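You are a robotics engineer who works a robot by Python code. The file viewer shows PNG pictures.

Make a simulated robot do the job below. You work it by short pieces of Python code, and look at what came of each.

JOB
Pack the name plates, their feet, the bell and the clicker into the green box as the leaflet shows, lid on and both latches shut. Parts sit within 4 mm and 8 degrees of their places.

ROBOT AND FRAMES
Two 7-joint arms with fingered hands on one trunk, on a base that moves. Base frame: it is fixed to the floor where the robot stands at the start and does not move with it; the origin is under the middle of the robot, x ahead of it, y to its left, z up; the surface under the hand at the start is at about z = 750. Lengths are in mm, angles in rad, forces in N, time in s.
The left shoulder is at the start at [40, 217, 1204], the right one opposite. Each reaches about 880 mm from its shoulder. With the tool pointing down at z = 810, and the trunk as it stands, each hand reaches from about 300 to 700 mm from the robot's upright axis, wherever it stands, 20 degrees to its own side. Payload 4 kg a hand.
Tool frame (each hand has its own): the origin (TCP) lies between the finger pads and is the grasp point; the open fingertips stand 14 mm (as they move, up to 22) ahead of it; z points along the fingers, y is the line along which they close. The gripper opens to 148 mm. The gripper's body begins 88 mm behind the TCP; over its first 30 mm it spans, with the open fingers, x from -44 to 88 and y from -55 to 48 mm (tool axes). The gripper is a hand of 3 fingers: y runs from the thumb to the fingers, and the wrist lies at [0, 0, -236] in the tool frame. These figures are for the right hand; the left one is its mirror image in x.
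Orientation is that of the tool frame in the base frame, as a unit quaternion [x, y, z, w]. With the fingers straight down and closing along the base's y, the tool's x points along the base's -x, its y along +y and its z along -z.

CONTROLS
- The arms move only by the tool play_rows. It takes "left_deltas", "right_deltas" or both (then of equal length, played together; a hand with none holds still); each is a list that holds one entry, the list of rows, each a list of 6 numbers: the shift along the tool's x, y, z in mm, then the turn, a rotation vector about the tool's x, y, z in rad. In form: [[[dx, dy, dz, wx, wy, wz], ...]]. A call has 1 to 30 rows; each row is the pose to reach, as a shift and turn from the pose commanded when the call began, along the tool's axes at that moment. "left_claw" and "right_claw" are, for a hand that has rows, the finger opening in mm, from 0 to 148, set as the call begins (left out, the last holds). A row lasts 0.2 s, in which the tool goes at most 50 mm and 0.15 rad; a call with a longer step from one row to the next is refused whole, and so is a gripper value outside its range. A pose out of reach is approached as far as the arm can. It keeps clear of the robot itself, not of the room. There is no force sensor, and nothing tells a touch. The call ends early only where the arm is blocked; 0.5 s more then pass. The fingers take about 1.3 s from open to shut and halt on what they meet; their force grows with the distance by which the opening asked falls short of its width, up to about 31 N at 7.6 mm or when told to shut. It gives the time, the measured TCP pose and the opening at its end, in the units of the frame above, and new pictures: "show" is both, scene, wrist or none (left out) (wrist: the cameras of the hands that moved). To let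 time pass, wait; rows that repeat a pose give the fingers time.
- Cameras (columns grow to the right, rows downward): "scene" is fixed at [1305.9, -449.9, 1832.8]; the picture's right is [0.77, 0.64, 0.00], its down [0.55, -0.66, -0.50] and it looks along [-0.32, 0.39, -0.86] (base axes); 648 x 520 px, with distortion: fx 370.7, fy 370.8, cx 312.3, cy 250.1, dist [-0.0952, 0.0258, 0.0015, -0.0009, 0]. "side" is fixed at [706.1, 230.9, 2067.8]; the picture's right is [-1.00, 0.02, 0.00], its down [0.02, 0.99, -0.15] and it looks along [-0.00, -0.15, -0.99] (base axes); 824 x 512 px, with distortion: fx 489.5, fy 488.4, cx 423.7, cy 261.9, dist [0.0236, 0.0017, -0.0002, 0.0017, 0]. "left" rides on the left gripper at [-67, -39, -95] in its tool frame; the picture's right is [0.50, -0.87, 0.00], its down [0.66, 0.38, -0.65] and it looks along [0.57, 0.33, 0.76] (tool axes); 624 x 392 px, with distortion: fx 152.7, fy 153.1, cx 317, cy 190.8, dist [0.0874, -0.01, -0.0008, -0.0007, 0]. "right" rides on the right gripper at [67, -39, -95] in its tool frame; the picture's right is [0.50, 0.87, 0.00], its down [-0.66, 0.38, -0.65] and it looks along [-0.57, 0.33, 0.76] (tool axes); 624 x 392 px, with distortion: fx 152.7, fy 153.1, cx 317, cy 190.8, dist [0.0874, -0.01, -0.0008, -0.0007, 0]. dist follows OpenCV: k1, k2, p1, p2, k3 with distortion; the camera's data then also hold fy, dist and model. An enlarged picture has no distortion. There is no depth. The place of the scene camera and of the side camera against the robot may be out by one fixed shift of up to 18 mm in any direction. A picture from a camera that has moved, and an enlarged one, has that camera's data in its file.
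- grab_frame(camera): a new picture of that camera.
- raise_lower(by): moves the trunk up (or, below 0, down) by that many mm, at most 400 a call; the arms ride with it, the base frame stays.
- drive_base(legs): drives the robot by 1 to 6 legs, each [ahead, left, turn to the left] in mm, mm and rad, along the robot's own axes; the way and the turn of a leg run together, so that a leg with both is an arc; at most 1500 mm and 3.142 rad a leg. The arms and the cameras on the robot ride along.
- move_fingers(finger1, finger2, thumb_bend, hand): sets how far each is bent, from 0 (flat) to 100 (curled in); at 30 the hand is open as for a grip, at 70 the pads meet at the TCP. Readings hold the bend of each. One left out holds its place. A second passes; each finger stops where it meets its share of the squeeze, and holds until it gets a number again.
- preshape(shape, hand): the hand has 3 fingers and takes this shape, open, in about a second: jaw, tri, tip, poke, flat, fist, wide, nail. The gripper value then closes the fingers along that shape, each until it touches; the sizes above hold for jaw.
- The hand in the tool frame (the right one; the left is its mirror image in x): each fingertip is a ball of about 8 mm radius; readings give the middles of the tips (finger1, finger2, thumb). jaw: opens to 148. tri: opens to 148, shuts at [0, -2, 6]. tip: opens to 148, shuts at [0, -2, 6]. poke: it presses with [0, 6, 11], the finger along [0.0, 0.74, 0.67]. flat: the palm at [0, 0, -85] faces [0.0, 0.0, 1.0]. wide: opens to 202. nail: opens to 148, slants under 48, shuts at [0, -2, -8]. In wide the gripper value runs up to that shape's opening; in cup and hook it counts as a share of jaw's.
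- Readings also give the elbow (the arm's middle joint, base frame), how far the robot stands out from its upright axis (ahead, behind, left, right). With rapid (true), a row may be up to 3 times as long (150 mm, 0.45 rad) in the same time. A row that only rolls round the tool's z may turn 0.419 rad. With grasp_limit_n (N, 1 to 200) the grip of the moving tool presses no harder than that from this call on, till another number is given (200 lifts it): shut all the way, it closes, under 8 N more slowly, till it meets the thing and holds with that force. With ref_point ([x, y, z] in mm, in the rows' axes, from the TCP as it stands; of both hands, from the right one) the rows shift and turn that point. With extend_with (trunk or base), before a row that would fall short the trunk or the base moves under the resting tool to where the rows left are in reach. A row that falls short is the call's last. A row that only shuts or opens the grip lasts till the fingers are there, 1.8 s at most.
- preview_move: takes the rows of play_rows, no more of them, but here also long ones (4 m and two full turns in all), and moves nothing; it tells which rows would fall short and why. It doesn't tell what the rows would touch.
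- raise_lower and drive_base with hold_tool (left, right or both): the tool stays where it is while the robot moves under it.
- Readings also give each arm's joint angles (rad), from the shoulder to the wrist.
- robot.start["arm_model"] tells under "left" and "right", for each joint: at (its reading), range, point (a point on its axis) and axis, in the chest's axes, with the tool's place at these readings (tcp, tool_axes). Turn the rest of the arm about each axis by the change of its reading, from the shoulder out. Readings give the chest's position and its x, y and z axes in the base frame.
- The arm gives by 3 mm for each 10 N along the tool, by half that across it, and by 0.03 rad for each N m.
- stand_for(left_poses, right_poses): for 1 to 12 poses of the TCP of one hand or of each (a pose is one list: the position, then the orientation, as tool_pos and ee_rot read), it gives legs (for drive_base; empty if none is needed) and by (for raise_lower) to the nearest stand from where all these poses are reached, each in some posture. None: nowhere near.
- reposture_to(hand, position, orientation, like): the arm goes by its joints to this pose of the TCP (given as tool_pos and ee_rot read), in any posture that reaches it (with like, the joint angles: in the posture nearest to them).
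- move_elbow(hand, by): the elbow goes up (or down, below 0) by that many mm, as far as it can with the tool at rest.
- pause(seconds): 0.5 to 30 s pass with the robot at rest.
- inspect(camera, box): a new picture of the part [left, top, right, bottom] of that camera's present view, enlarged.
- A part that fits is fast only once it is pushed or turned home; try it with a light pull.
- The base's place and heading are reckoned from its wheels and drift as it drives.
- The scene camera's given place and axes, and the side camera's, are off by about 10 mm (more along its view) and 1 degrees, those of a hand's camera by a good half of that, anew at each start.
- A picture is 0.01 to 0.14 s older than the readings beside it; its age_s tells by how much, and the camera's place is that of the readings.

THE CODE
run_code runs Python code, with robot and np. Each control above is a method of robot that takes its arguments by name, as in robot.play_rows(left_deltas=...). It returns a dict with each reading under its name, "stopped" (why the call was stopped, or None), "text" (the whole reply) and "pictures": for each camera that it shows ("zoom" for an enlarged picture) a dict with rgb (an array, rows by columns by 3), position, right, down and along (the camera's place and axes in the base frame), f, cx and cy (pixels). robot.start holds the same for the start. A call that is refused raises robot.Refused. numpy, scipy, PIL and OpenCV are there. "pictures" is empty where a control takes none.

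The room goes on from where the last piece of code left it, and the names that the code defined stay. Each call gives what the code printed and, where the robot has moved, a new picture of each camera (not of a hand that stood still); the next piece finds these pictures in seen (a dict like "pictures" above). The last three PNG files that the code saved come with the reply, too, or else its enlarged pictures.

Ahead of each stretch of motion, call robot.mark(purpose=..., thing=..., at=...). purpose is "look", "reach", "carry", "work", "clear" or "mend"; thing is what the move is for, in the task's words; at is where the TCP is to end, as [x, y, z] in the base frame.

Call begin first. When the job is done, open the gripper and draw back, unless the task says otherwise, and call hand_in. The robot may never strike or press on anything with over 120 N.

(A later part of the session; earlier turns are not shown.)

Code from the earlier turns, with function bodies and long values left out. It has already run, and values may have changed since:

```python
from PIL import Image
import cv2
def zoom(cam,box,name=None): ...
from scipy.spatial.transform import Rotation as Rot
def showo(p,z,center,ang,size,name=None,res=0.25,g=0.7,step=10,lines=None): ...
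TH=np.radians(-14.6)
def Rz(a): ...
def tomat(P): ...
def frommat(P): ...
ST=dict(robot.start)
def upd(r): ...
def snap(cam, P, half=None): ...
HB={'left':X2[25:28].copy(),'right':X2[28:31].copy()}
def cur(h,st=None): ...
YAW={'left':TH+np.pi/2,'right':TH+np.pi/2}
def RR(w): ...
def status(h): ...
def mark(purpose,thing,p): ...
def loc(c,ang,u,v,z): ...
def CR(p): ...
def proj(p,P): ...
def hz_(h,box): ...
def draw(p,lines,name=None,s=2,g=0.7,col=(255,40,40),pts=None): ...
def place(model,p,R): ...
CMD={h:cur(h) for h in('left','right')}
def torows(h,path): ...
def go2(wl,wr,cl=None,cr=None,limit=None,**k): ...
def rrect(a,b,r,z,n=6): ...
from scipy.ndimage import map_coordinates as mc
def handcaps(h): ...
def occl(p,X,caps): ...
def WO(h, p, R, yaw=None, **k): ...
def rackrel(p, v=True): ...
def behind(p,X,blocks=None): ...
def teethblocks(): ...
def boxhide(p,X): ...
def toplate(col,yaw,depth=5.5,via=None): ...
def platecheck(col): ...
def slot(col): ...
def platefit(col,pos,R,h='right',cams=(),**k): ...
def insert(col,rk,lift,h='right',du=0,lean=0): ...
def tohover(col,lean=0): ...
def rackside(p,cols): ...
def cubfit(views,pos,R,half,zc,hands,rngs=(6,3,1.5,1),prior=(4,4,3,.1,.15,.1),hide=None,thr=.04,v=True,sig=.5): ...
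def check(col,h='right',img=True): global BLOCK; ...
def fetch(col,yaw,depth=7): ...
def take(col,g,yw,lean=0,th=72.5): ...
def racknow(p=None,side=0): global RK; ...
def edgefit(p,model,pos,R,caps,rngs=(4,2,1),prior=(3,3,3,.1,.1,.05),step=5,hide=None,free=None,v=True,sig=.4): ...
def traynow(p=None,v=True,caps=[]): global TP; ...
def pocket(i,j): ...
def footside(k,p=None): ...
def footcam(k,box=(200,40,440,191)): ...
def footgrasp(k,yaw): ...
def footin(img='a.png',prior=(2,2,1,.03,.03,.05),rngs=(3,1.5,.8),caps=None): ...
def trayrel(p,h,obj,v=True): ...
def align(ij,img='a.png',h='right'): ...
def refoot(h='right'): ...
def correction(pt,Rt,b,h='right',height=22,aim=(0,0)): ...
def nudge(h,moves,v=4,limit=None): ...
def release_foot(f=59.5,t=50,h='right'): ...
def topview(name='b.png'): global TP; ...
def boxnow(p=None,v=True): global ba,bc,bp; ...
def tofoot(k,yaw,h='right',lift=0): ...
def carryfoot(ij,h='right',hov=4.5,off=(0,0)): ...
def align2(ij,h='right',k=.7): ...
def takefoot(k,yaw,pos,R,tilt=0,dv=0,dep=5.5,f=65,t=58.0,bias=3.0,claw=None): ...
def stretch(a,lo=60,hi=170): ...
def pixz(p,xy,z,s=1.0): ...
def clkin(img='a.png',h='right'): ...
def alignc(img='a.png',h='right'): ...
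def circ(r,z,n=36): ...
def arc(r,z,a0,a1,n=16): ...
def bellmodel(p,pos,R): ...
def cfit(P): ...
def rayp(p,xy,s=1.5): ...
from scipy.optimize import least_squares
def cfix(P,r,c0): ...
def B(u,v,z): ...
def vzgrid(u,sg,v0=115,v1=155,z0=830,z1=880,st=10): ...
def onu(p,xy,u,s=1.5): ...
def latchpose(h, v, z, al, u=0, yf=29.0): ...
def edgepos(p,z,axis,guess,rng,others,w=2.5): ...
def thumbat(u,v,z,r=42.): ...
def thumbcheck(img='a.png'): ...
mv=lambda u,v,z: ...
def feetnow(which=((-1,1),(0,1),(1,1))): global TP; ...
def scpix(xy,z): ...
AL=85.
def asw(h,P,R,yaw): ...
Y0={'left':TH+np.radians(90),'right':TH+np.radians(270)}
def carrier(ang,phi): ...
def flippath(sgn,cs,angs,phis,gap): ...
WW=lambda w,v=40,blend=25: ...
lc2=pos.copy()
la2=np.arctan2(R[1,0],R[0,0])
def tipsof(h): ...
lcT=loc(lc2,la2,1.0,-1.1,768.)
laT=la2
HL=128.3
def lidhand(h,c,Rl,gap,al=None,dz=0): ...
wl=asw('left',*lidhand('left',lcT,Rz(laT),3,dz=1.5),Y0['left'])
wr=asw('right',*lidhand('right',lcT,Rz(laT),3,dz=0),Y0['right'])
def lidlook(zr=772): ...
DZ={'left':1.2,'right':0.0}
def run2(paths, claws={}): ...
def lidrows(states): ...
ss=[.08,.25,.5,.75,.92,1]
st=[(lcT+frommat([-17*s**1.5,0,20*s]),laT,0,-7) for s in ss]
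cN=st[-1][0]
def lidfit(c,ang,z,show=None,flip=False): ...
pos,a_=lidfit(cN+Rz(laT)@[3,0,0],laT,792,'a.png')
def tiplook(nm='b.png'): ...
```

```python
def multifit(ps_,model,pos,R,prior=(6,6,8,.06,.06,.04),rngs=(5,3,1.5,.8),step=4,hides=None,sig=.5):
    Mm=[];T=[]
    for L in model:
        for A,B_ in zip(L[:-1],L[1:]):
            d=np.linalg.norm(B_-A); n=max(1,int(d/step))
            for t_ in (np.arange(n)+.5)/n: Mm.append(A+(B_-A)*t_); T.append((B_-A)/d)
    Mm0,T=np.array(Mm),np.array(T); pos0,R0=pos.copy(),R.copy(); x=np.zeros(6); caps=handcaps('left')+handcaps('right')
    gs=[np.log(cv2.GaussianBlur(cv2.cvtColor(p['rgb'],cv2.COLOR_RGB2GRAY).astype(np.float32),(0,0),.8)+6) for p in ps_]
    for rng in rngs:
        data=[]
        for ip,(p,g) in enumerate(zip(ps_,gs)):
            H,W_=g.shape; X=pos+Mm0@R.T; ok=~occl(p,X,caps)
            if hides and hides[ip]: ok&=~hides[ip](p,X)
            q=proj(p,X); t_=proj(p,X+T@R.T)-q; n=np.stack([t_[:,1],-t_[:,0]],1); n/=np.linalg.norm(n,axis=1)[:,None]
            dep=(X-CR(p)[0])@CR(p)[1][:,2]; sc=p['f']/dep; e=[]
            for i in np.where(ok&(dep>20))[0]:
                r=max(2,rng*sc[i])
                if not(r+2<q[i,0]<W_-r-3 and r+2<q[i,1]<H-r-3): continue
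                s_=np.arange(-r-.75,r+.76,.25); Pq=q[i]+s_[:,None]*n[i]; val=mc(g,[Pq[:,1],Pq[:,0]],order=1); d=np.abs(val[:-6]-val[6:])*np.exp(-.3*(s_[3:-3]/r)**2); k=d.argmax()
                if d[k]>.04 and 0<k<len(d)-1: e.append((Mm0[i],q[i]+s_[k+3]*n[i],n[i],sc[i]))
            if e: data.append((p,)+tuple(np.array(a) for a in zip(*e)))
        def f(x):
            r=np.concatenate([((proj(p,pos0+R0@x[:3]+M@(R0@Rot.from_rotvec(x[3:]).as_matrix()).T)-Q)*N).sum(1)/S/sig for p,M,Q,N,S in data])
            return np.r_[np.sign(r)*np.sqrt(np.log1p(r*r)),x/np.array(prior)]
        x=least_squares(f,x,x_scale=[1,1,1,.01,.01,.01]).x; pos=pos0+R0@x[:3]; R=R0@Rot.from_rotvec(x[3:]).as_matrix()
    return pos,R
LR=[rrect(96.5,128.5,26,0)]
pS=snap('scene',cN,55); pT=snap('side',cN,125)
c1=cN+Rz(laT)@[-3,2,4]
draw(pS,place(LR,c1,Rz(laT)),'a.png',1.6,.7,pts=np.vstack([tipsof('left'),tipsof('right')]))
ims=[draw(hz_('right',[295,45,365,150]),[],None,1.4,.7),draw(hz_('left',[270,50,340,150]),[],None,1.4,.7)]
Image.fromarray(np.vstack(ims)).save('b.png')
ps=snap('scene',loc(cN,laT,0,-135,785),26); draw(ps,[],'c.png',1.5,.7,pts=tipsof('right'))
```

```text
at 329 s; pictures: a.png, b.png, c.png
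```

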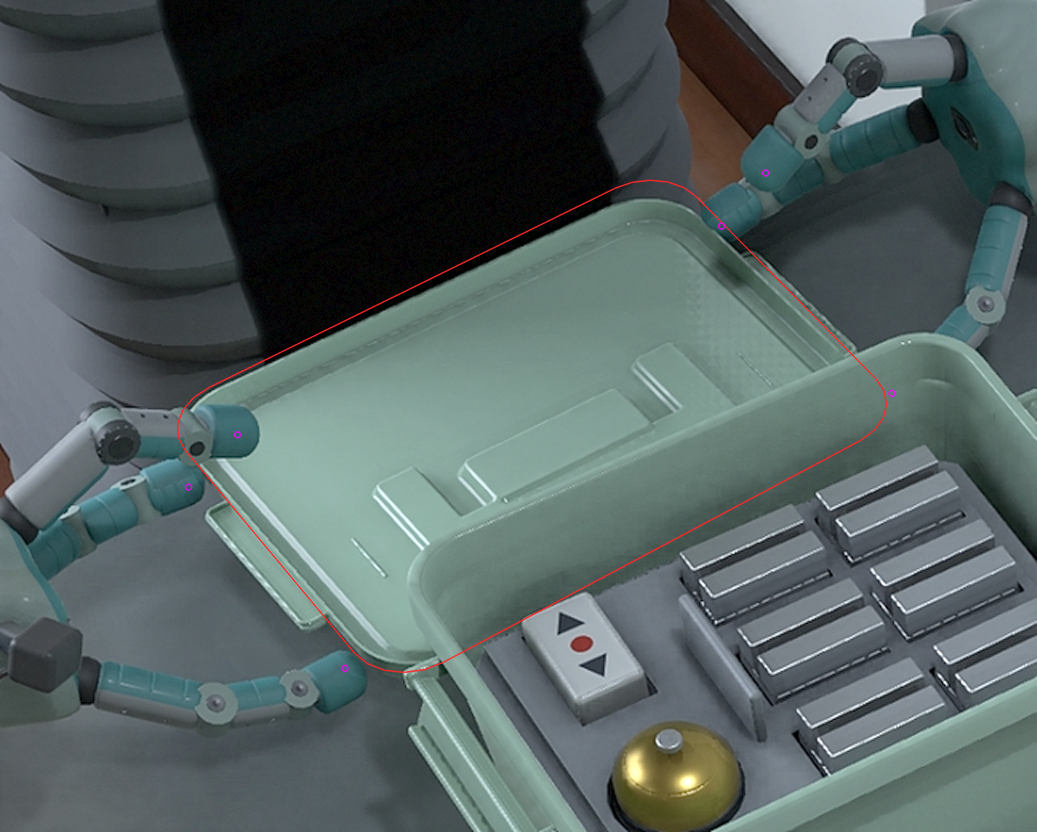

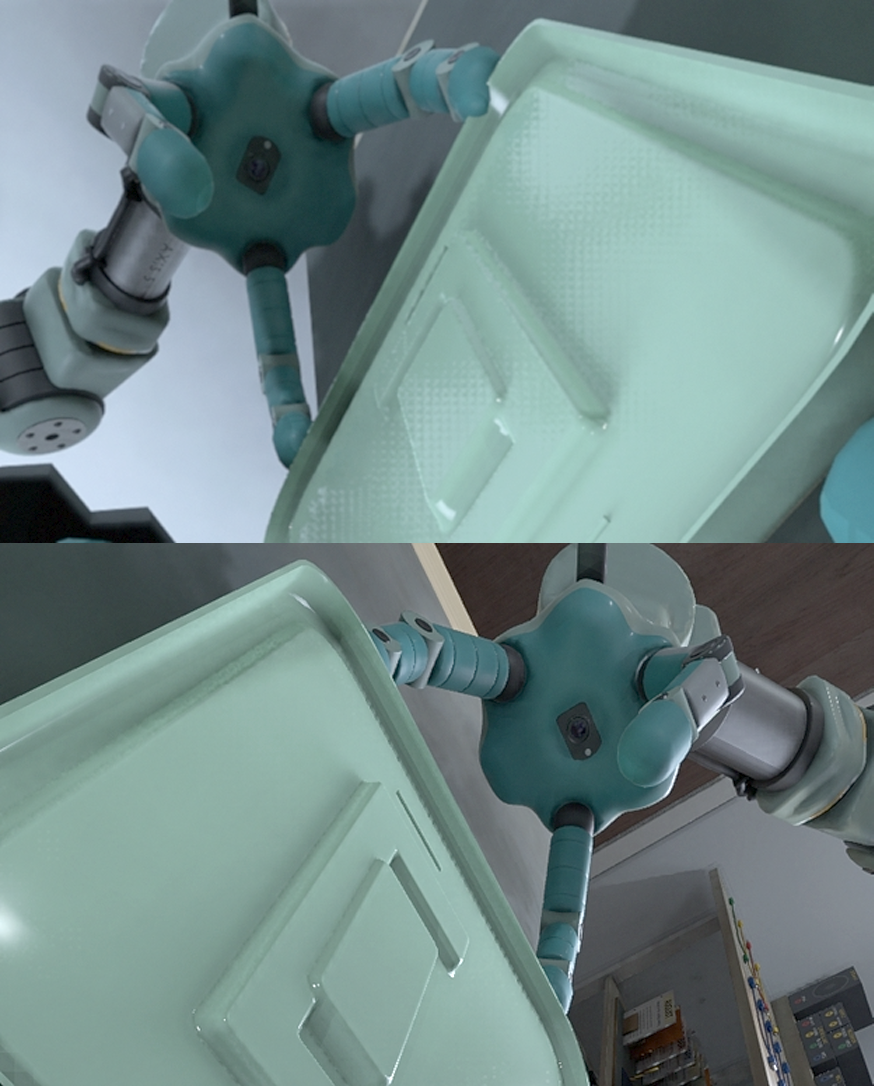

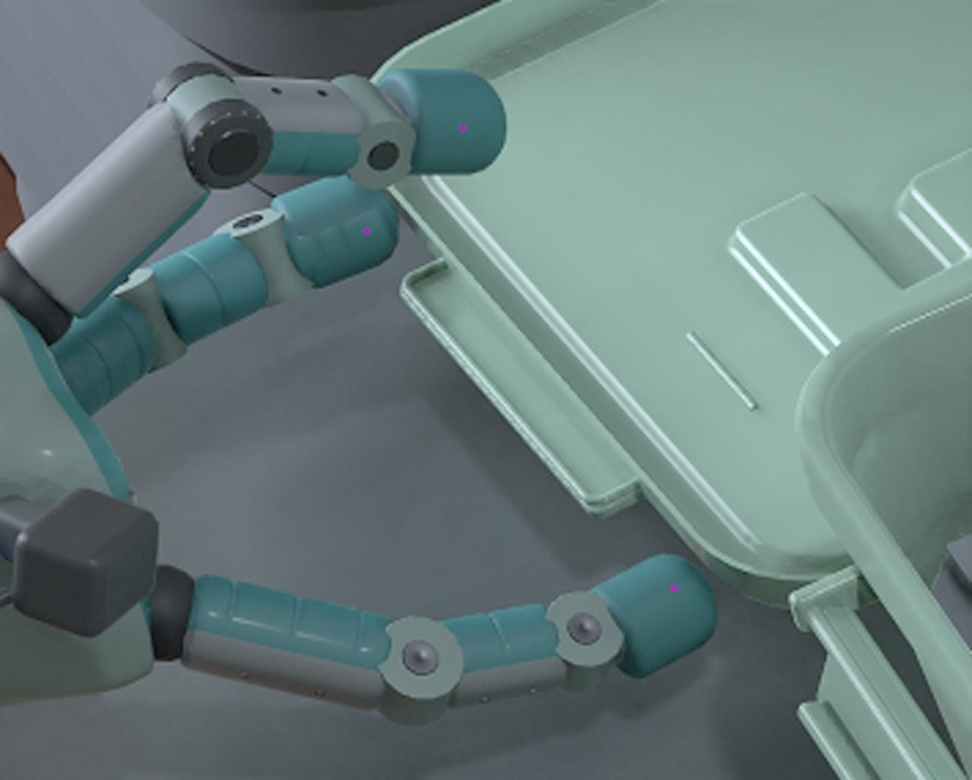

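```python
import inspect as _i
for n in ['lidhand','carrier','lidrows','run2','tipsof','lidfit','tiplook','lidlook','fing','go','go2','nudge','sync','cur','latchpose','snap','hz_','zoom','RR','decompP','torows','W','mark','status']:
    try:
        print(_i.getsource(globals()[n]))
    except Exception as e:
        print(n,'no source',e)
print(status())
```

```text
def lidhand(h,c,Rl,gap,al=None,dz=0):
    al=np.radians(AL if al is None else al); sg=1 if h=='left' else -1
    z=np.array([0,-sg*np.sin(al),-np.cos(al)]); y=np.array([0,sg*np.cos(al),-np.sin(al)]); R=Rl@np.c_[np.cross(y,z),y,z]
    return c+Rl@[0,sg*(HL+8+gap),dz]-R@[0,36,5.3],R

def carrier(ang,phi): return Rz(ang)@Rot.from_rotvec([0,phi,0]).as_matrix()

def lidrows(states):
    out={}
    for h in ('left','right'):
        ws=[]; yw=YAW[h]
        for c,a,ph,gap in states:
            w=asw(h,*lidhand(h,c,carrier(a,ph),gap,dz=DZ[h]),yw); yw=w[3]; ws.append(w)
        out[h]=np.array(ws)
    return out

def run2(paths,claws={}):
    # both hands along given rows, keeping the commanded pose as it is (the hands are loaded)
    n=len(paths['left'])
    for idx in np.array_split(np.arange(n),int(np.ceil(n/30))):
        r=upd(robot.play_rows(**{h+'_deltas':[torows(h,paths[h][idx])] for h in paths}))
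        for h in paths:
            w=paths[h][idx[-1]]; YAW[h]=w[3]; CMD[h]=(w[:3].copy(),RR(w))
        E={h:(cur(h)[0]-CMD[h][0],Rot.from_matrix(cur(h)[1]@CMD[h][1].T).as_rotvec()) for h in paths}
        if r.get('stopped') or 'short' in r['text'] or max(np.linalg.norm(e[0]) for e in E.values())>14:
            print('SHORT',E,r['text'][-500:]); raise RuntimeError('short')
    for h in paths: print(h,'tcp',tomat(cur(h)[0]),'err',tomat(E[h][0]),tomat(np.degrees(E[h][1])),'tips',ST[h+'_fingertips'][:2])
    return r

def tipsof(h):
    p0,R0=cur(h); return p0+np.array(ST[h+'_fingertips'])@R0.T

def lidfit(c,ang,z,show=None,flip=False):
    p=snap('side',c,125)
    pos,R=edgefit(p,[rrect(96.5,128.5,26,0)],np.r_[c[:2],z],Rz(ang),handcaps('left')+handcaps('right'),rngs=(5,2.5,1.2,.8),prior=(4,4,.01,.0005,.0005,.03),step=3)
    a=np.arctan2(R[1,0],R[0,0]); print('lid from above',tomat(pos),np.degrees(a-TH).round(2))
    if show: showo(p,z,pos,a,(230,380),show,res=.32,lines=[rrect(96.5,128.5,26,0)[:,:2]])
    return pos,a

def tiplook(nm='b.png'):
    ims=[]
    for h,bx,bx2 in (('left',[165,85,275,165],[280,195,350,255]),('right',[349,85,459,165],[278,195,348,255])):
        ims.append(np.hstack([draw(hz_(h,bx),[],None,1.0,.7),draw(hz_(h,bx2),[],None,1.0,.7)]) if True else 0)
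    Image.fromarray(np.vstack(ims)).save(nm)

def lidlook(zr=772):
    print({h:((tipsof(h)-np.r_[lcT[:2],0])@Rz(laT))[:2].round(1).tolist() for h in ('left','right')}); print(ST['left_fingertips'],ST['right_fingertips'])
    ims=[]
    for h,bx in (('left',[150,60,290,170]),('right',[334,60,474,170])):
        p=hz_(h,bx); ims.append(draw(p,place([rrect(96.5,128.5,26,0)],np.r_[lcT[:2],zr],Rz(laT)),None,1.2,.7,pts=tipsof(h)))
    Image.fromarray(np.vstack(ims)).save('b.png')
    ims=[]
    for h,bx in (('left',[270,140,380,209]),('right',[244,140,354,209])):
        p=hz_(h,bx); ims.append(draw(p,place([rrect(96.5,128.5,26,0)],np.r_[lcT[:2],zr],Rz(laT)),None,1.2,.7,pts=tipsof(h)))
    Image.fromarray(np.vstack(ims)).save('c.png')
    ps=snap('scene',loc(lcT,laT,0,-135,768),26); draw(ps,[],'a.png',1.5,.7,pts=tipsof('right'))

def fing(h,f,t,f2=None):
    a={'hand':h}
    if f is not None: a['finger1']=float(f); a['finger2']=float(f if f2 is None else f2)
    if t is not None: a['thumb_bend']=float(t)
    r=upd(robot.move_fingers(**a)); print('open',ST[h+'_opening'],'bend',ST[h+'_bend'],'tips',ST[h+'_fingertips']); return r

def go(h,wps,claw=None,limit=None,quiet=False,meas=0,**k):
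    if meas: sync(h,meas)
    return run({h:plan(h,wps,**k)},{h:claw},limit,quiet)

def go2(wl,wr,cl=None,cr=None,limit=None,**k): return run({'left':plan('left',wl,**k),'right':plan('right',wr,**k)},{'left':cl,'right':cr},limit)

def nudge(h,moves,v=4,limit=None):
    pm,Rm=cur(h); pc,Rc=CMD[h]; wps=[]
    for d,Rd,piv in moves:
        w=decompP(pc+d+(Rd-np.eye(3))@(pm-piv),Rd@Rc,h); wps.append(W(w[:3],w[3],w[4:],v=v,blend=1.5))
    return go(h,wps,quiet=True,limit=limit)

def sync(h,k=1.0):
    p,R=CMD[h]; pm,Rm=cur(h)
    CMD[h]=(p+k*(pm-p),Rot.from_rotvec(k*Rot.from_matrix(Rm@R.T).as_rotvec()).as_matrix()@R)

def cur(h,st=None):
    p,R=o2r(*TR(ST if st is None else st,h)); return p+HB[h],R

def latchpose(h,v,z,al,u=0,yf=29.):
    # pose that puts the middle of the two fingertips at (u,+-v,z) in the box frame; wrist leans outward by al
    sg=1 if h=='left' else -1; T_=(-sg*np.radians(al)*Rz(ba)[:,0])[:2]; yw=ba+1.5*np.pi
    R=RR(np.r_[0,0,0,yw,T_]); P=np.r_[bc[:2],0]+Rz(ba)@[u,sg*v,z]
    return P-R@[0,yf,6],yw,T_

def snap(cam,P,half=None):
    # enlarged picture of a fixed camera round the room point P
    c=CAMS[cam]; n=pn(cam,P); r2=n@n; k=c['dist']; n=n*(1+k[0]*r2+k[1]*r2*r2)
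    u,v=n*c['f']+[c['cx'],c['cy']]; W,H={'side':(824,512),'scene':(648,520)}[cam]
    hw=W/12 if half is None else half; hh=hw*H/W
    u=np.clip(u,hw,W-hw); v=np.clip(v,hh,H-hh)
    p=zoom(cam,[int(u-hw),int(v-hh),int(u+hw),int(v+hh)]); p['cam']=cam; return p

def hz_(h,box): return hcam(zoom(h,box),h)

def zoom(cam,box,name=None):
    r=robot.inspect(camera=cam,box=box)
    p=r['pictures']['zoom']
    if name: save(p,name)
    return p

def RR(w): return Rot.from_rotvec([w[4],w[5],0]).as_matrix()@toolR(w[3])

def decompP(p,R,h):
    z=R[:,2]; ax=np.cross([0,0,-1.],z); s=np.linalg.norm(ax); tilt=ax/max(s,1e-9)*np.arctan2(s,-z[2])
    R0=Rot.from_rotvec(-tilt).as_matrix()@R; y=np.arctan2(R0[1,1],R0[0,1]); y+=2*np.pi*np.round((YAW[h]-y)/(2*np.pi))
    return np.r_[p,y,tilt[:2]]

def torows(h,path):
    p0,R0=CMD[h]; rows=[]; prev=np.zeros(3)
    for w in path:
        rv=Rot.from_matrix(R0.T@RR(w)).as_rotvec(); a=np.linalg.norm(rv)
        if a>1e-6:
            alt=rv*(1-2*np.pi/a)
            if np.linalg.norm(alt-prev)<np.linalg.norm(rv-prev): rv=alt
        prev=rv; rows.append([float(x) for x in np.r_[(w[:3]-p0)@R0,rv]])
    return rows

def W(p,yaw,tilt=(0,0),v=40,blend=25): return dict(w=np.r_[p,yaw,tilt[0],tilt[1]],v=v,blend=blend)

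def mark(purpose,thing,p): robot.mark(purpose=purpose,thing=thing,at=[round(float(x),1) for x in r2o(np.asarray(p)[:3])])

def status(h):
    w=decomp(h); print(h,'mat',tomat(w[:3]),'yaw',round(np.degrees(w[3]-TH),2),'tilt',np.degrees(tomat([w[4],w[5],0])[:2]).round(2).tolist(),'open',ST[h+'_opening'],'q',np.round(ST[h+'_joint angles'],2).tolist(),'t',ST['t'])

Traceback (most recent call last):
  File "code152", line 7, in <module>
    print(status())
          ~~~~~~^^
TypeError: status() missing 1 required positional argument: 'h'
at 329 s; pictures: none, as the robot has not moved
```

```python
status('left');status('right')
print(ST.keys())
a=robot.grab_frame(camera='scene')['pictures']['scene']['rgb']
p=snap('scene',lcT,70); draw(p,[],'a.png',1.5,.7)
p=snap('side',lcT,160); draw(p,[],'b.png',1.3,.7)
l=robot.grab_frame(camera='left')['pictures']['left']['rgb']; r=robot.grab_frame(camera='right')['pictures']['right']['rgb']
Image.fromarray(np.vstack([l,r])).resize((1248,1568)).save('c.png')
print(AL,HL,DZ)
```

```text
left mat [361.4 412.3 822.8] yaw 92.37 tilt [-84.2, -3.63] open 87.1 q [-0.04, 0.73, -0.38, 1.8, -1.33, 1.28, -2.0] t 329.2
right mat [373.8 143.1 821. ] yaw 274.1 tilt [83.76, 5.36] open 83.1 q [0.44, 1.02, -1.13, 1.65, -0.73, 1.16, -2.42] t 329.2
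dict_keys(['stopped', 'text', 't', 'left_tool_pos', 'left_ee_rot', 'left_opening', 'left_shape', 'left_bend', 'left_fingertips', 'left_joint angles', 'left_elbow', 'right_tool_pos', 'right_ee_rot', 'right_opening', 'right_shape', 'right_bend', 'right_fingertips', 'right_joint angles', 'right_elbow', 'trunk travel left (down, up)', 'robot x, y, heading', 'stands out', 'chest position', 'chest axes', 'pictures', 'arm_model', "left joints allow a turn about the tool's z of", "right joints allow a turn about the tool's z of", 'right hand out of reach, approached as far as the arm can'])
85.0 128.3 {'left': 1.2, 'right': 0.0}
at 329 s; pictures: a.png, b.png, c.png
```

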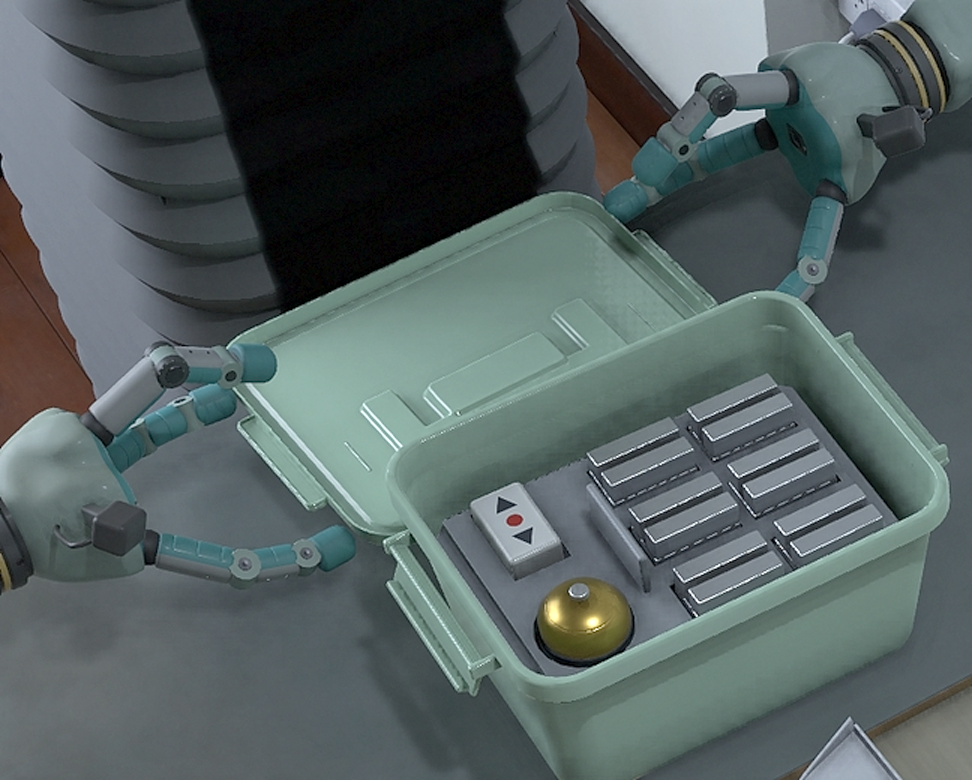

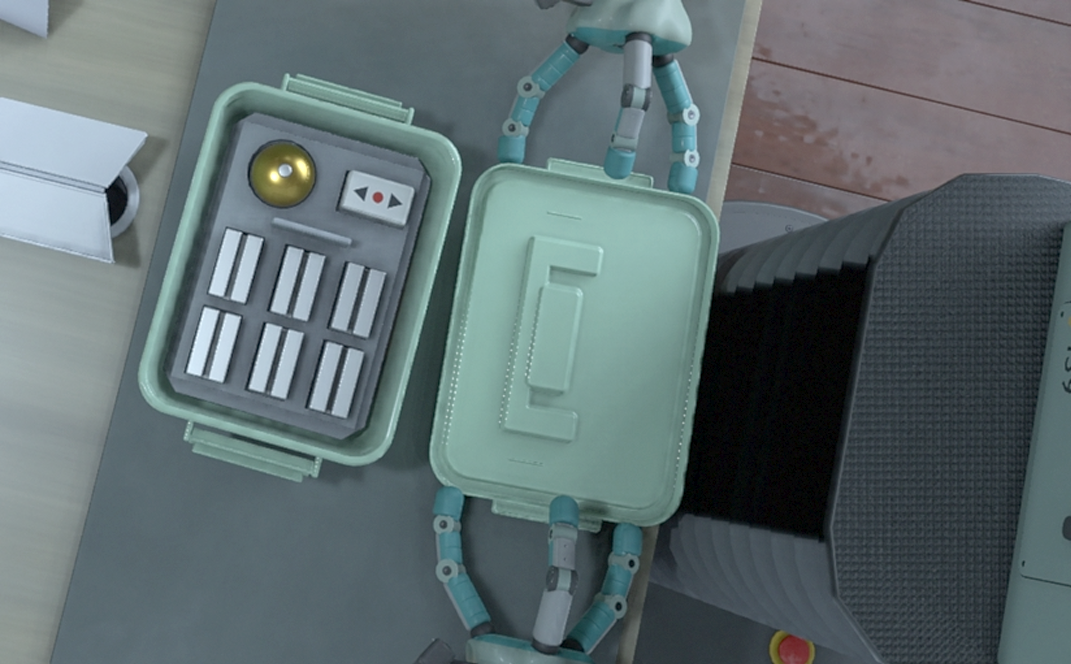

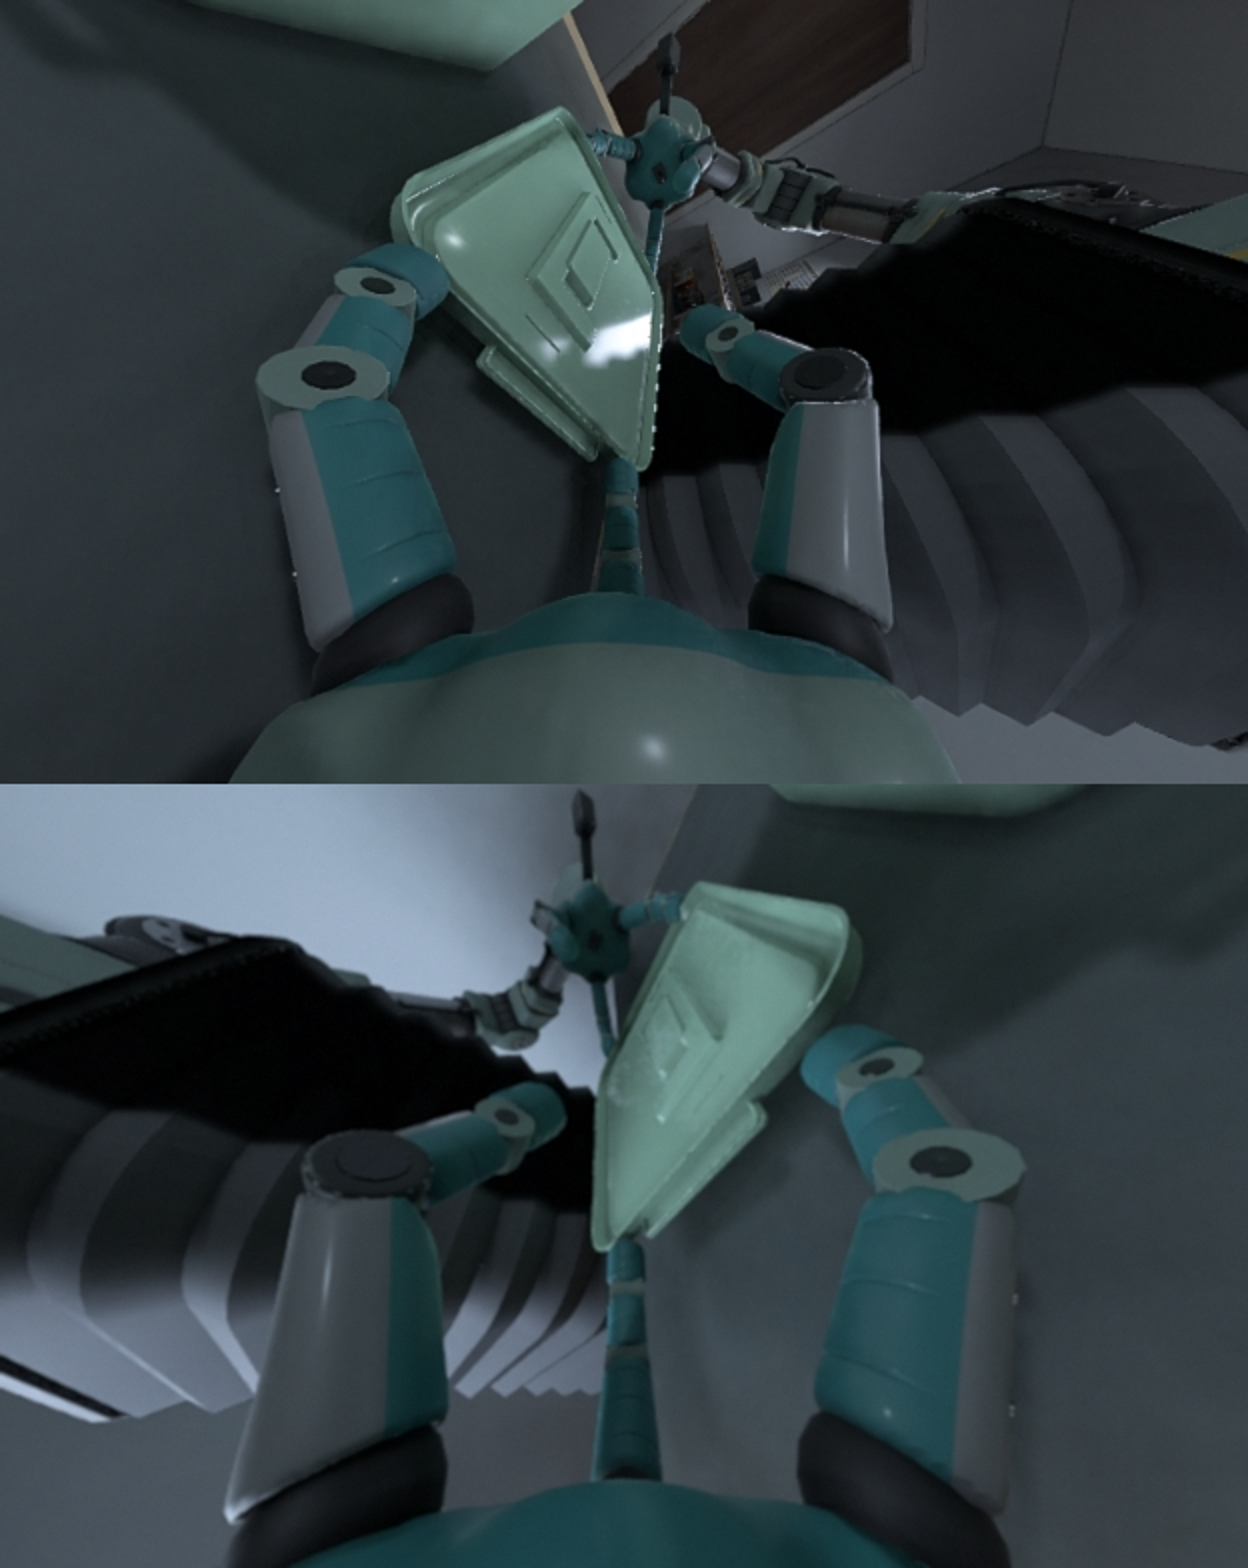

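```python
a=robot.grab_frame(camera='scene')['pictures']['scene']['rgb']; b=robot.grab_frame(camera='side')['pictures']['side']['rgb']
Image.fromarray(a).resize((1296,1040)).save('a.png'); Image.fromarray(b).resize((1648,1024)).save('b.png')
import os; print(sorted(os.listdir('.')))
```

```text
['.link', '.mark', '.new', '.shown', 'M0.pkl', 'a.png', 'b.png', 'box.png', 'c.png', 'leaf.png', 'now.json', 'pics', 'printed.txt', 'tray.png']
at 329 s; pictures: a.png, b.png
```

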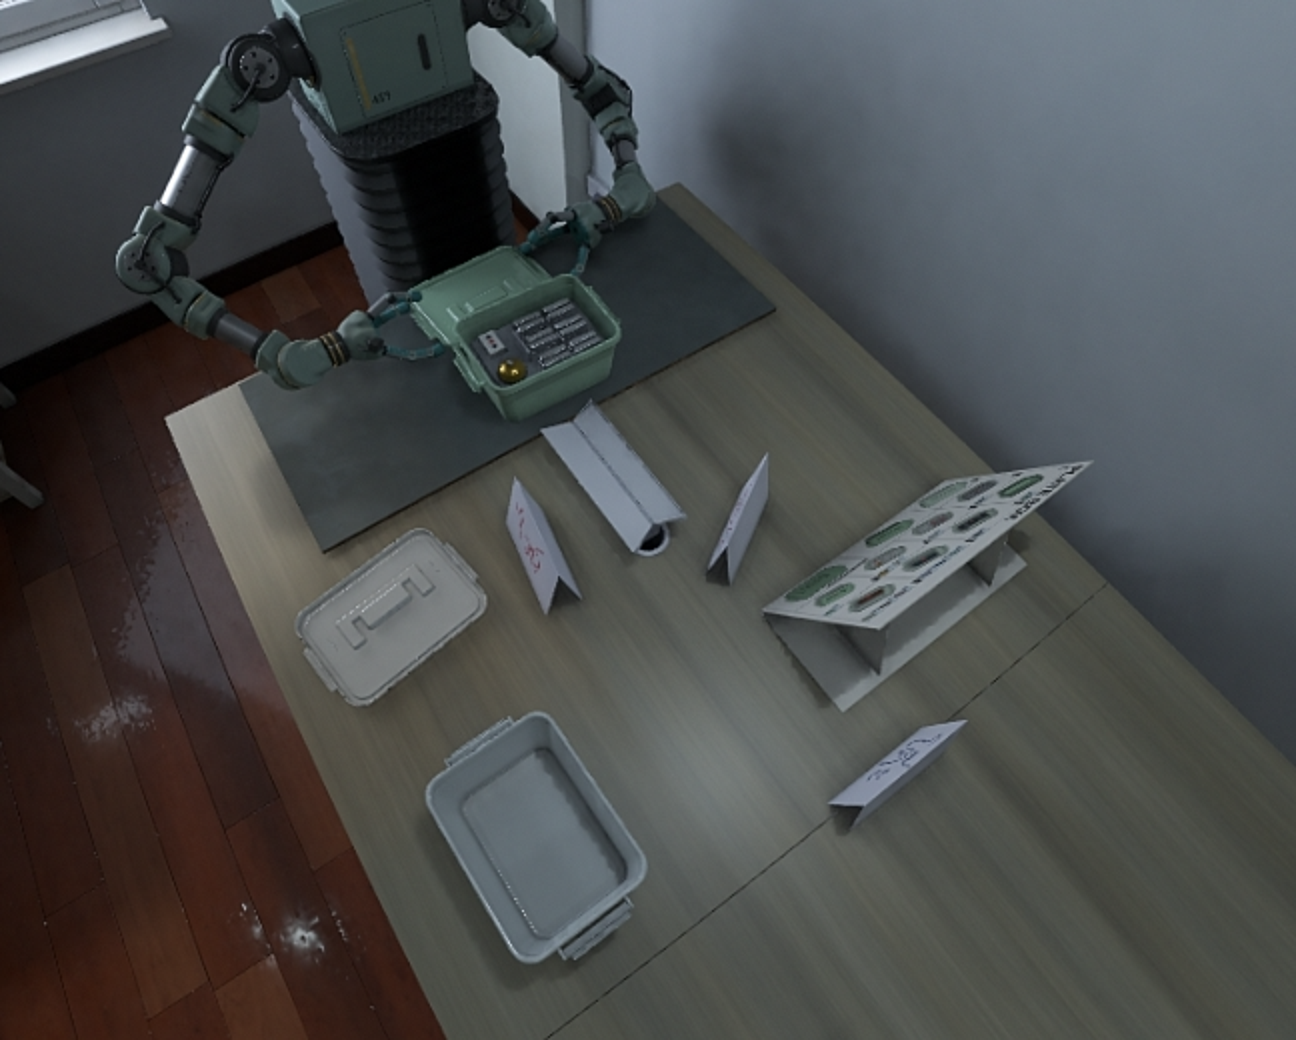

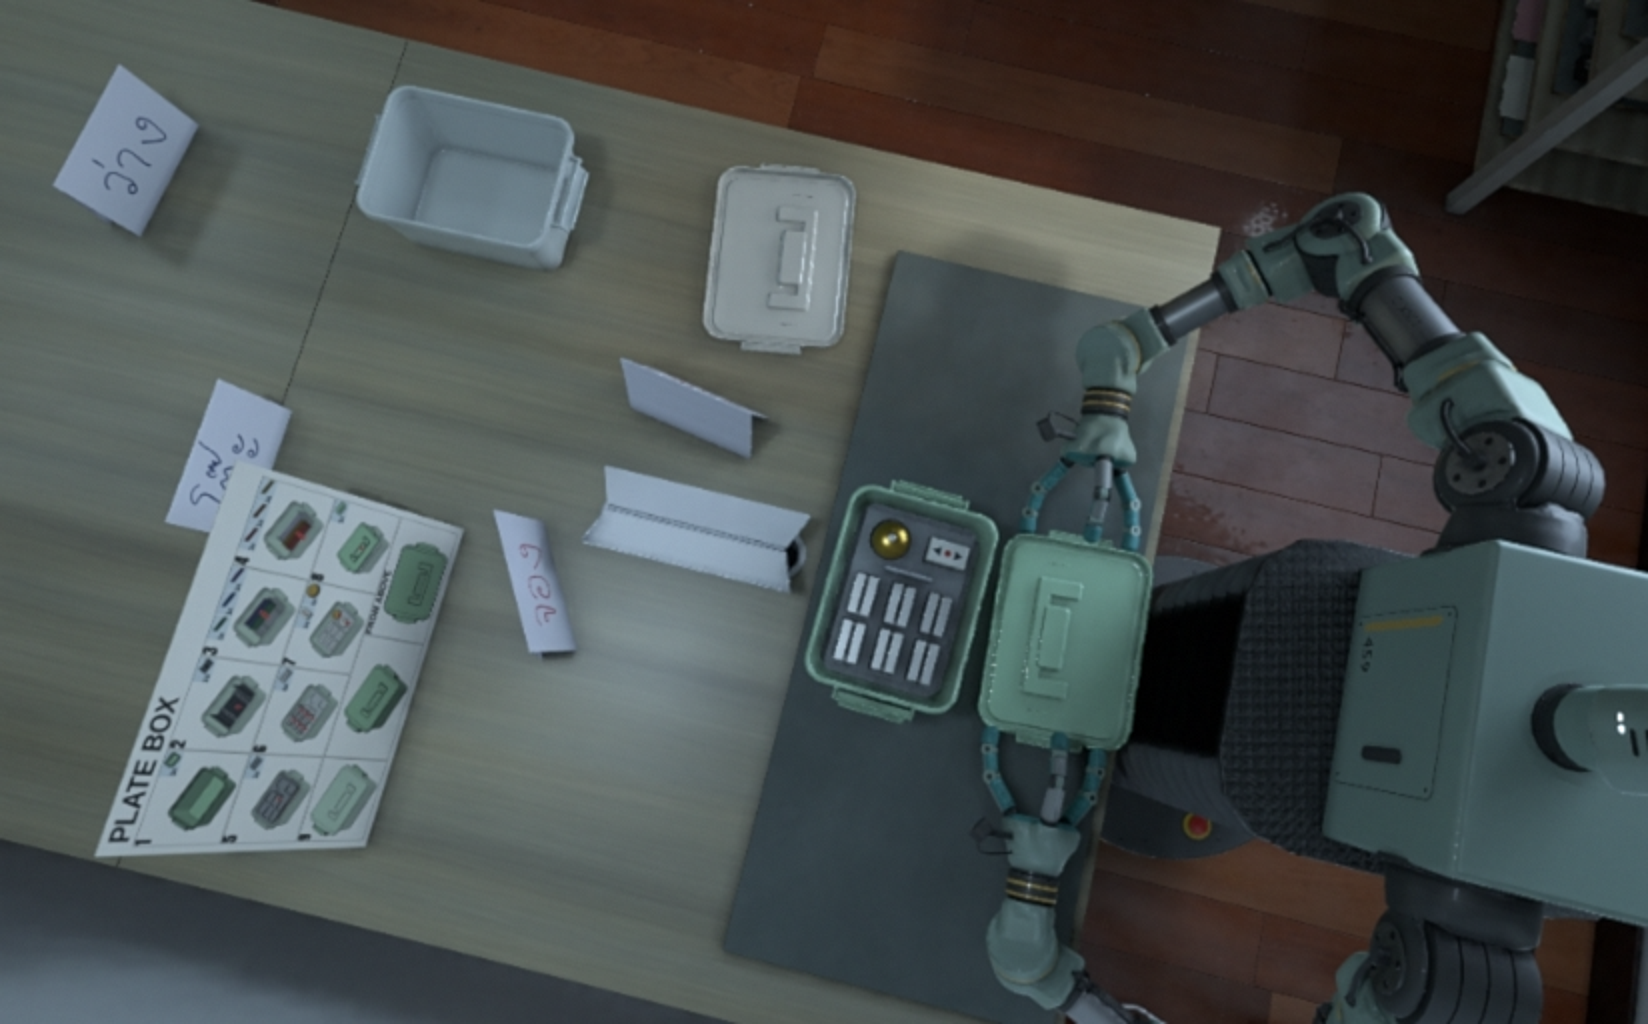

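```python
p=zoom('scene',[140,255,260,360]); draw(p,[],'a.png',1.5,.7)
p=zoom('side',[140,240,250,430]); im=p['rgb']; print(im.shape); Image.fromarray(np.rot90(im,-1)).resize((im.shape[0]*3,im.shape[1]*3),Image.LANCZOS).save('b.png')
p=zoom('scene',[200,115,290,185]); draw(p,[],'c.png',1.5,.7)
```

```text
(511, 824, 3)
at 329 s; pictures: a.png, c.png
```

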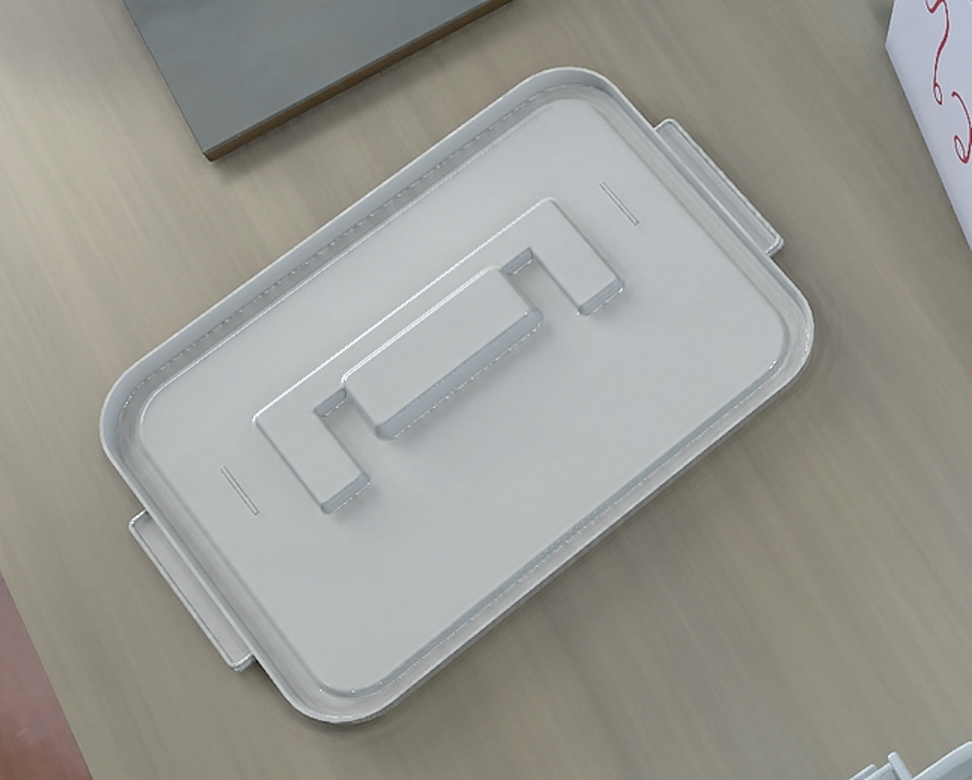

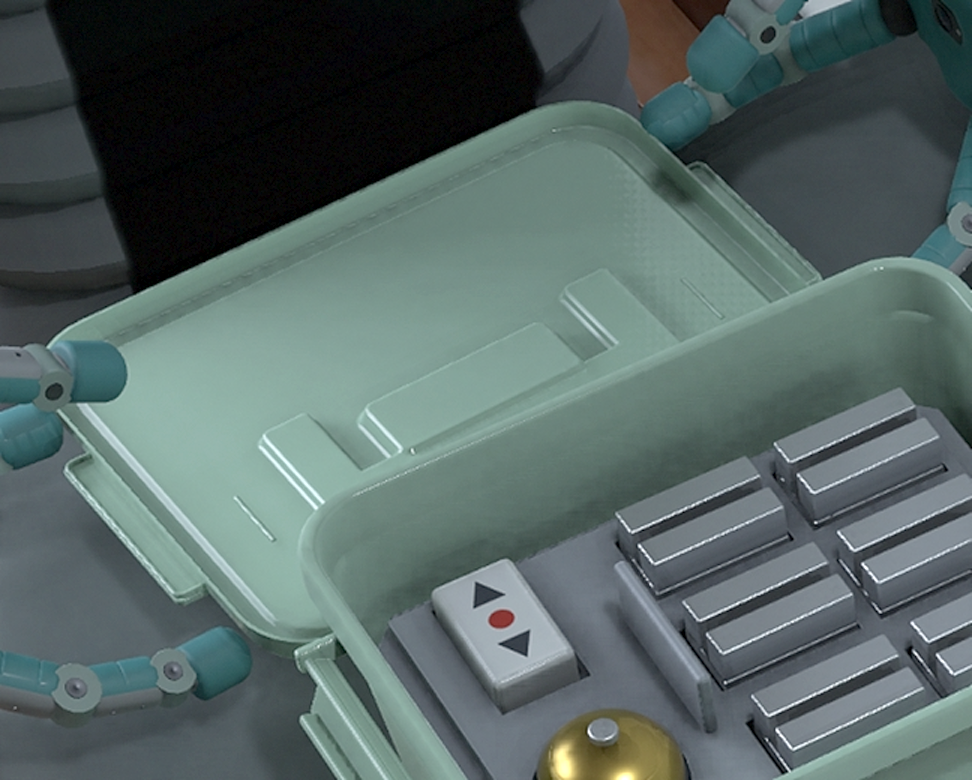

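```python
ims=[]
for bx in ([150,250,215,292],[180,265,245,318],[165,325,215,372],[140,375,200,422]):
    p=zoom('side',bx); ims.append(p['rgb'])
    print(p['rgb'].shape)
ims=[stretch(i) if False else i for i in ims]
Image.fromarray(np.vstack([np.hstack([ims[0][:500,:820],ims[1][:500,:820]]),np.hstack([ims[2][:500,:820],ims[3][:500,:820]])])).save('a.png')
print(os.listdir('pics')[:20],len(os.listdir('pics')))
```

```text
(511, 824, 3)
(511, 824, 3)
(511, 824, 3)
(511, 824, 3)
['294_right.json', '011_zoom.png', '147_right.json', '171_side.png', '321_left.json', '001_scene.png', '122_zoom.png', '643_side.png', '366_zoom.png', '624_zoom.json', '576_scene.json', '629_side.json', '272_zoom.png', '298_zoom.json', '178_left.png', '404_zoom.png', '544_left.json', '507_left.png', '482_scene.json', '252_zoom.png'] 1554
at 329 s; pictures: a.png
```

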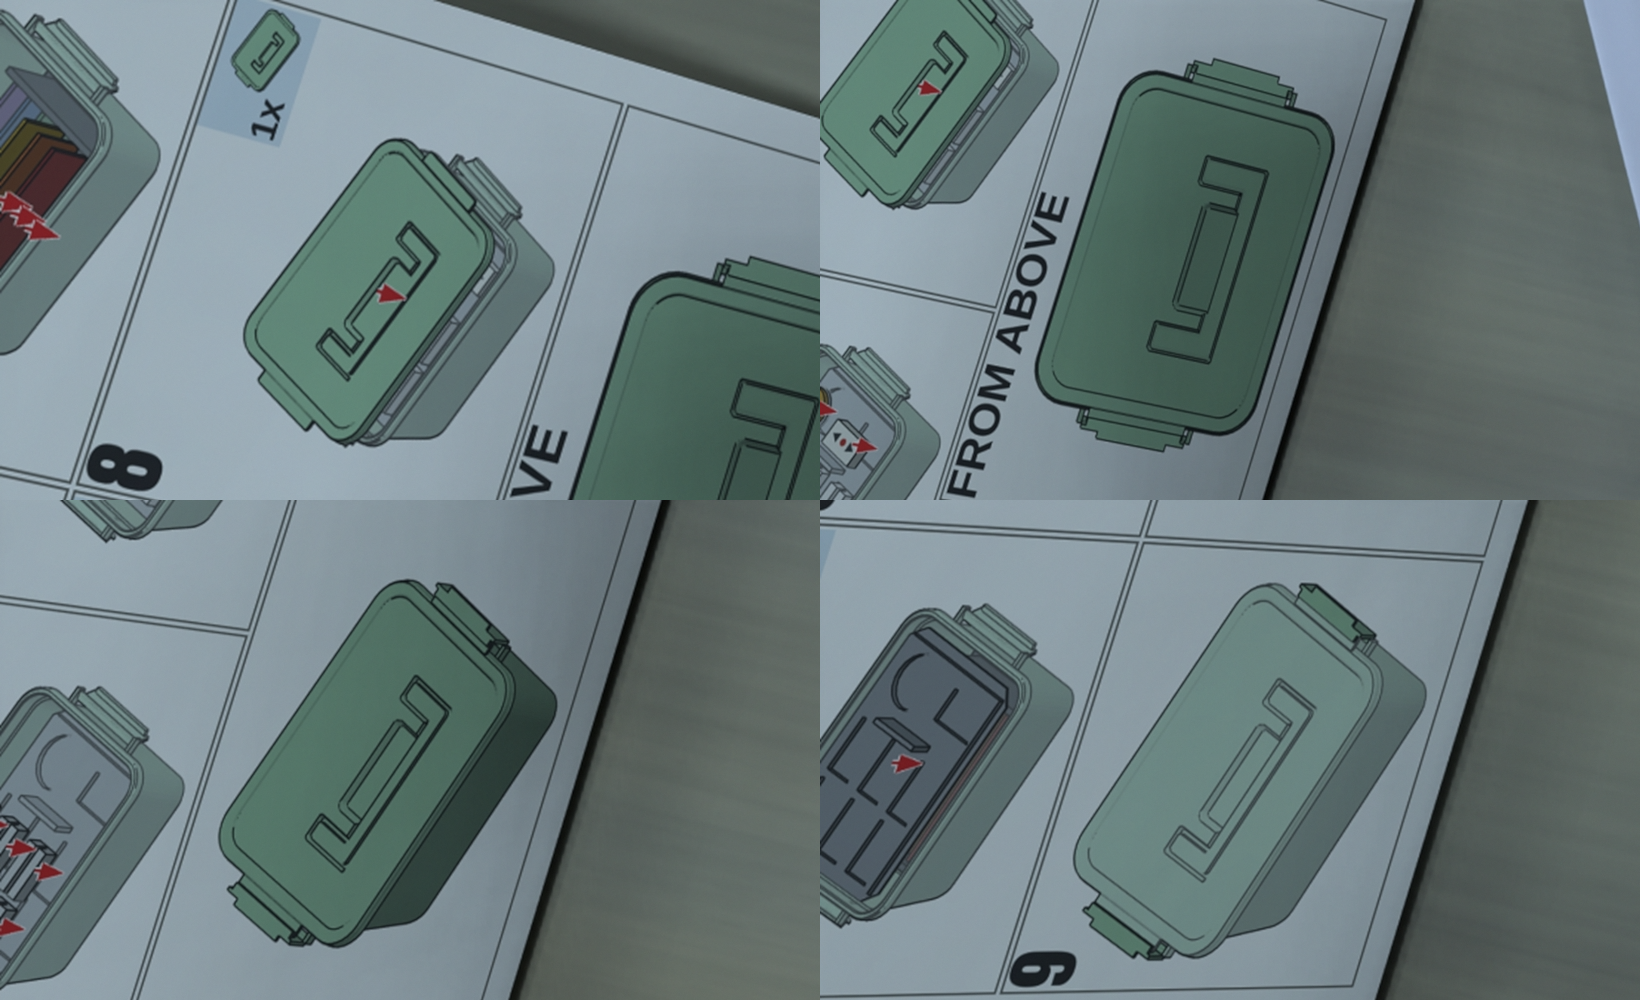

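```python
for h in ('left','right'):
    print(h,ST[h+'_fingertips'],ST[h+'_bend'],'tips mat',[tomat(t).tolist() for t in tipsof(h)],'err',tomat(cur(h)[0]-CMD[h][0]),tomat(np.degrees(Rot.from_matrix(cur(h)[1]@CMD[h][1].T).as_rotvec())))
print(HB)
ims=[]
for h,bx,bx2 in (('left',[160,80,280,160],[275,195,350,245]),('right',[344,80,464,160],[274,195,349,245])):
    ims.append(np.hstack([draw(hz_(h,bx),[],None,1.3,.7),draw(hz_(h,bx2),[],None,1.3,.7)]))
Image.fromarray(np.vstack(ims)).save('a.png')
ps=snap('scene',tipsof('right')[:2].mean(0),28); draw(ps,[],'b.png',1.5,.7)
ps=snap('scene',tipsof('left')[:2].mean(0),28); draw(ps,[],'c.png',1.5,.7)
```

```text
left [[-69.3, 40.2, 2.9], [64.1, 42.5, 4.8], [0.0, -36.0, 5.6]] [31.0, 33.0, 55.0] tips mat [[430.6557911719791, 416.44310078050336, 782.6825343543042], [297.45454061295226, 409.06004760133175, 779.9664019450015], [361.72601912524334, 403.19253612127505, 858.1101755861274]] err [ 0.8  4.2 -2.7] [ 0.7 -0.1 -0.5]
right [[63.5, 39.2, 6.4], [-62.5, 37.1, 5.5], [-0.1, -36.4, 5.8]] [34.0, 36.0, 55.0] tips mat [[437.291396595007, 149.41950327703756, 781.8079603153526], [311.5854054752408, 140.60190694023802, 783.0219584366519], [372.7707162483259, 152.64946914190492, 856.5563992830876]] err [-0.4 -2.6 -3.3] [-1.  -0.5  0.7]
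{'left': array([-0.1, -0. ,  0. ]), 'right': array([-0.9,  1. , -0.6])}
at 329 s; pictures: a.png, b.png, c.png
```

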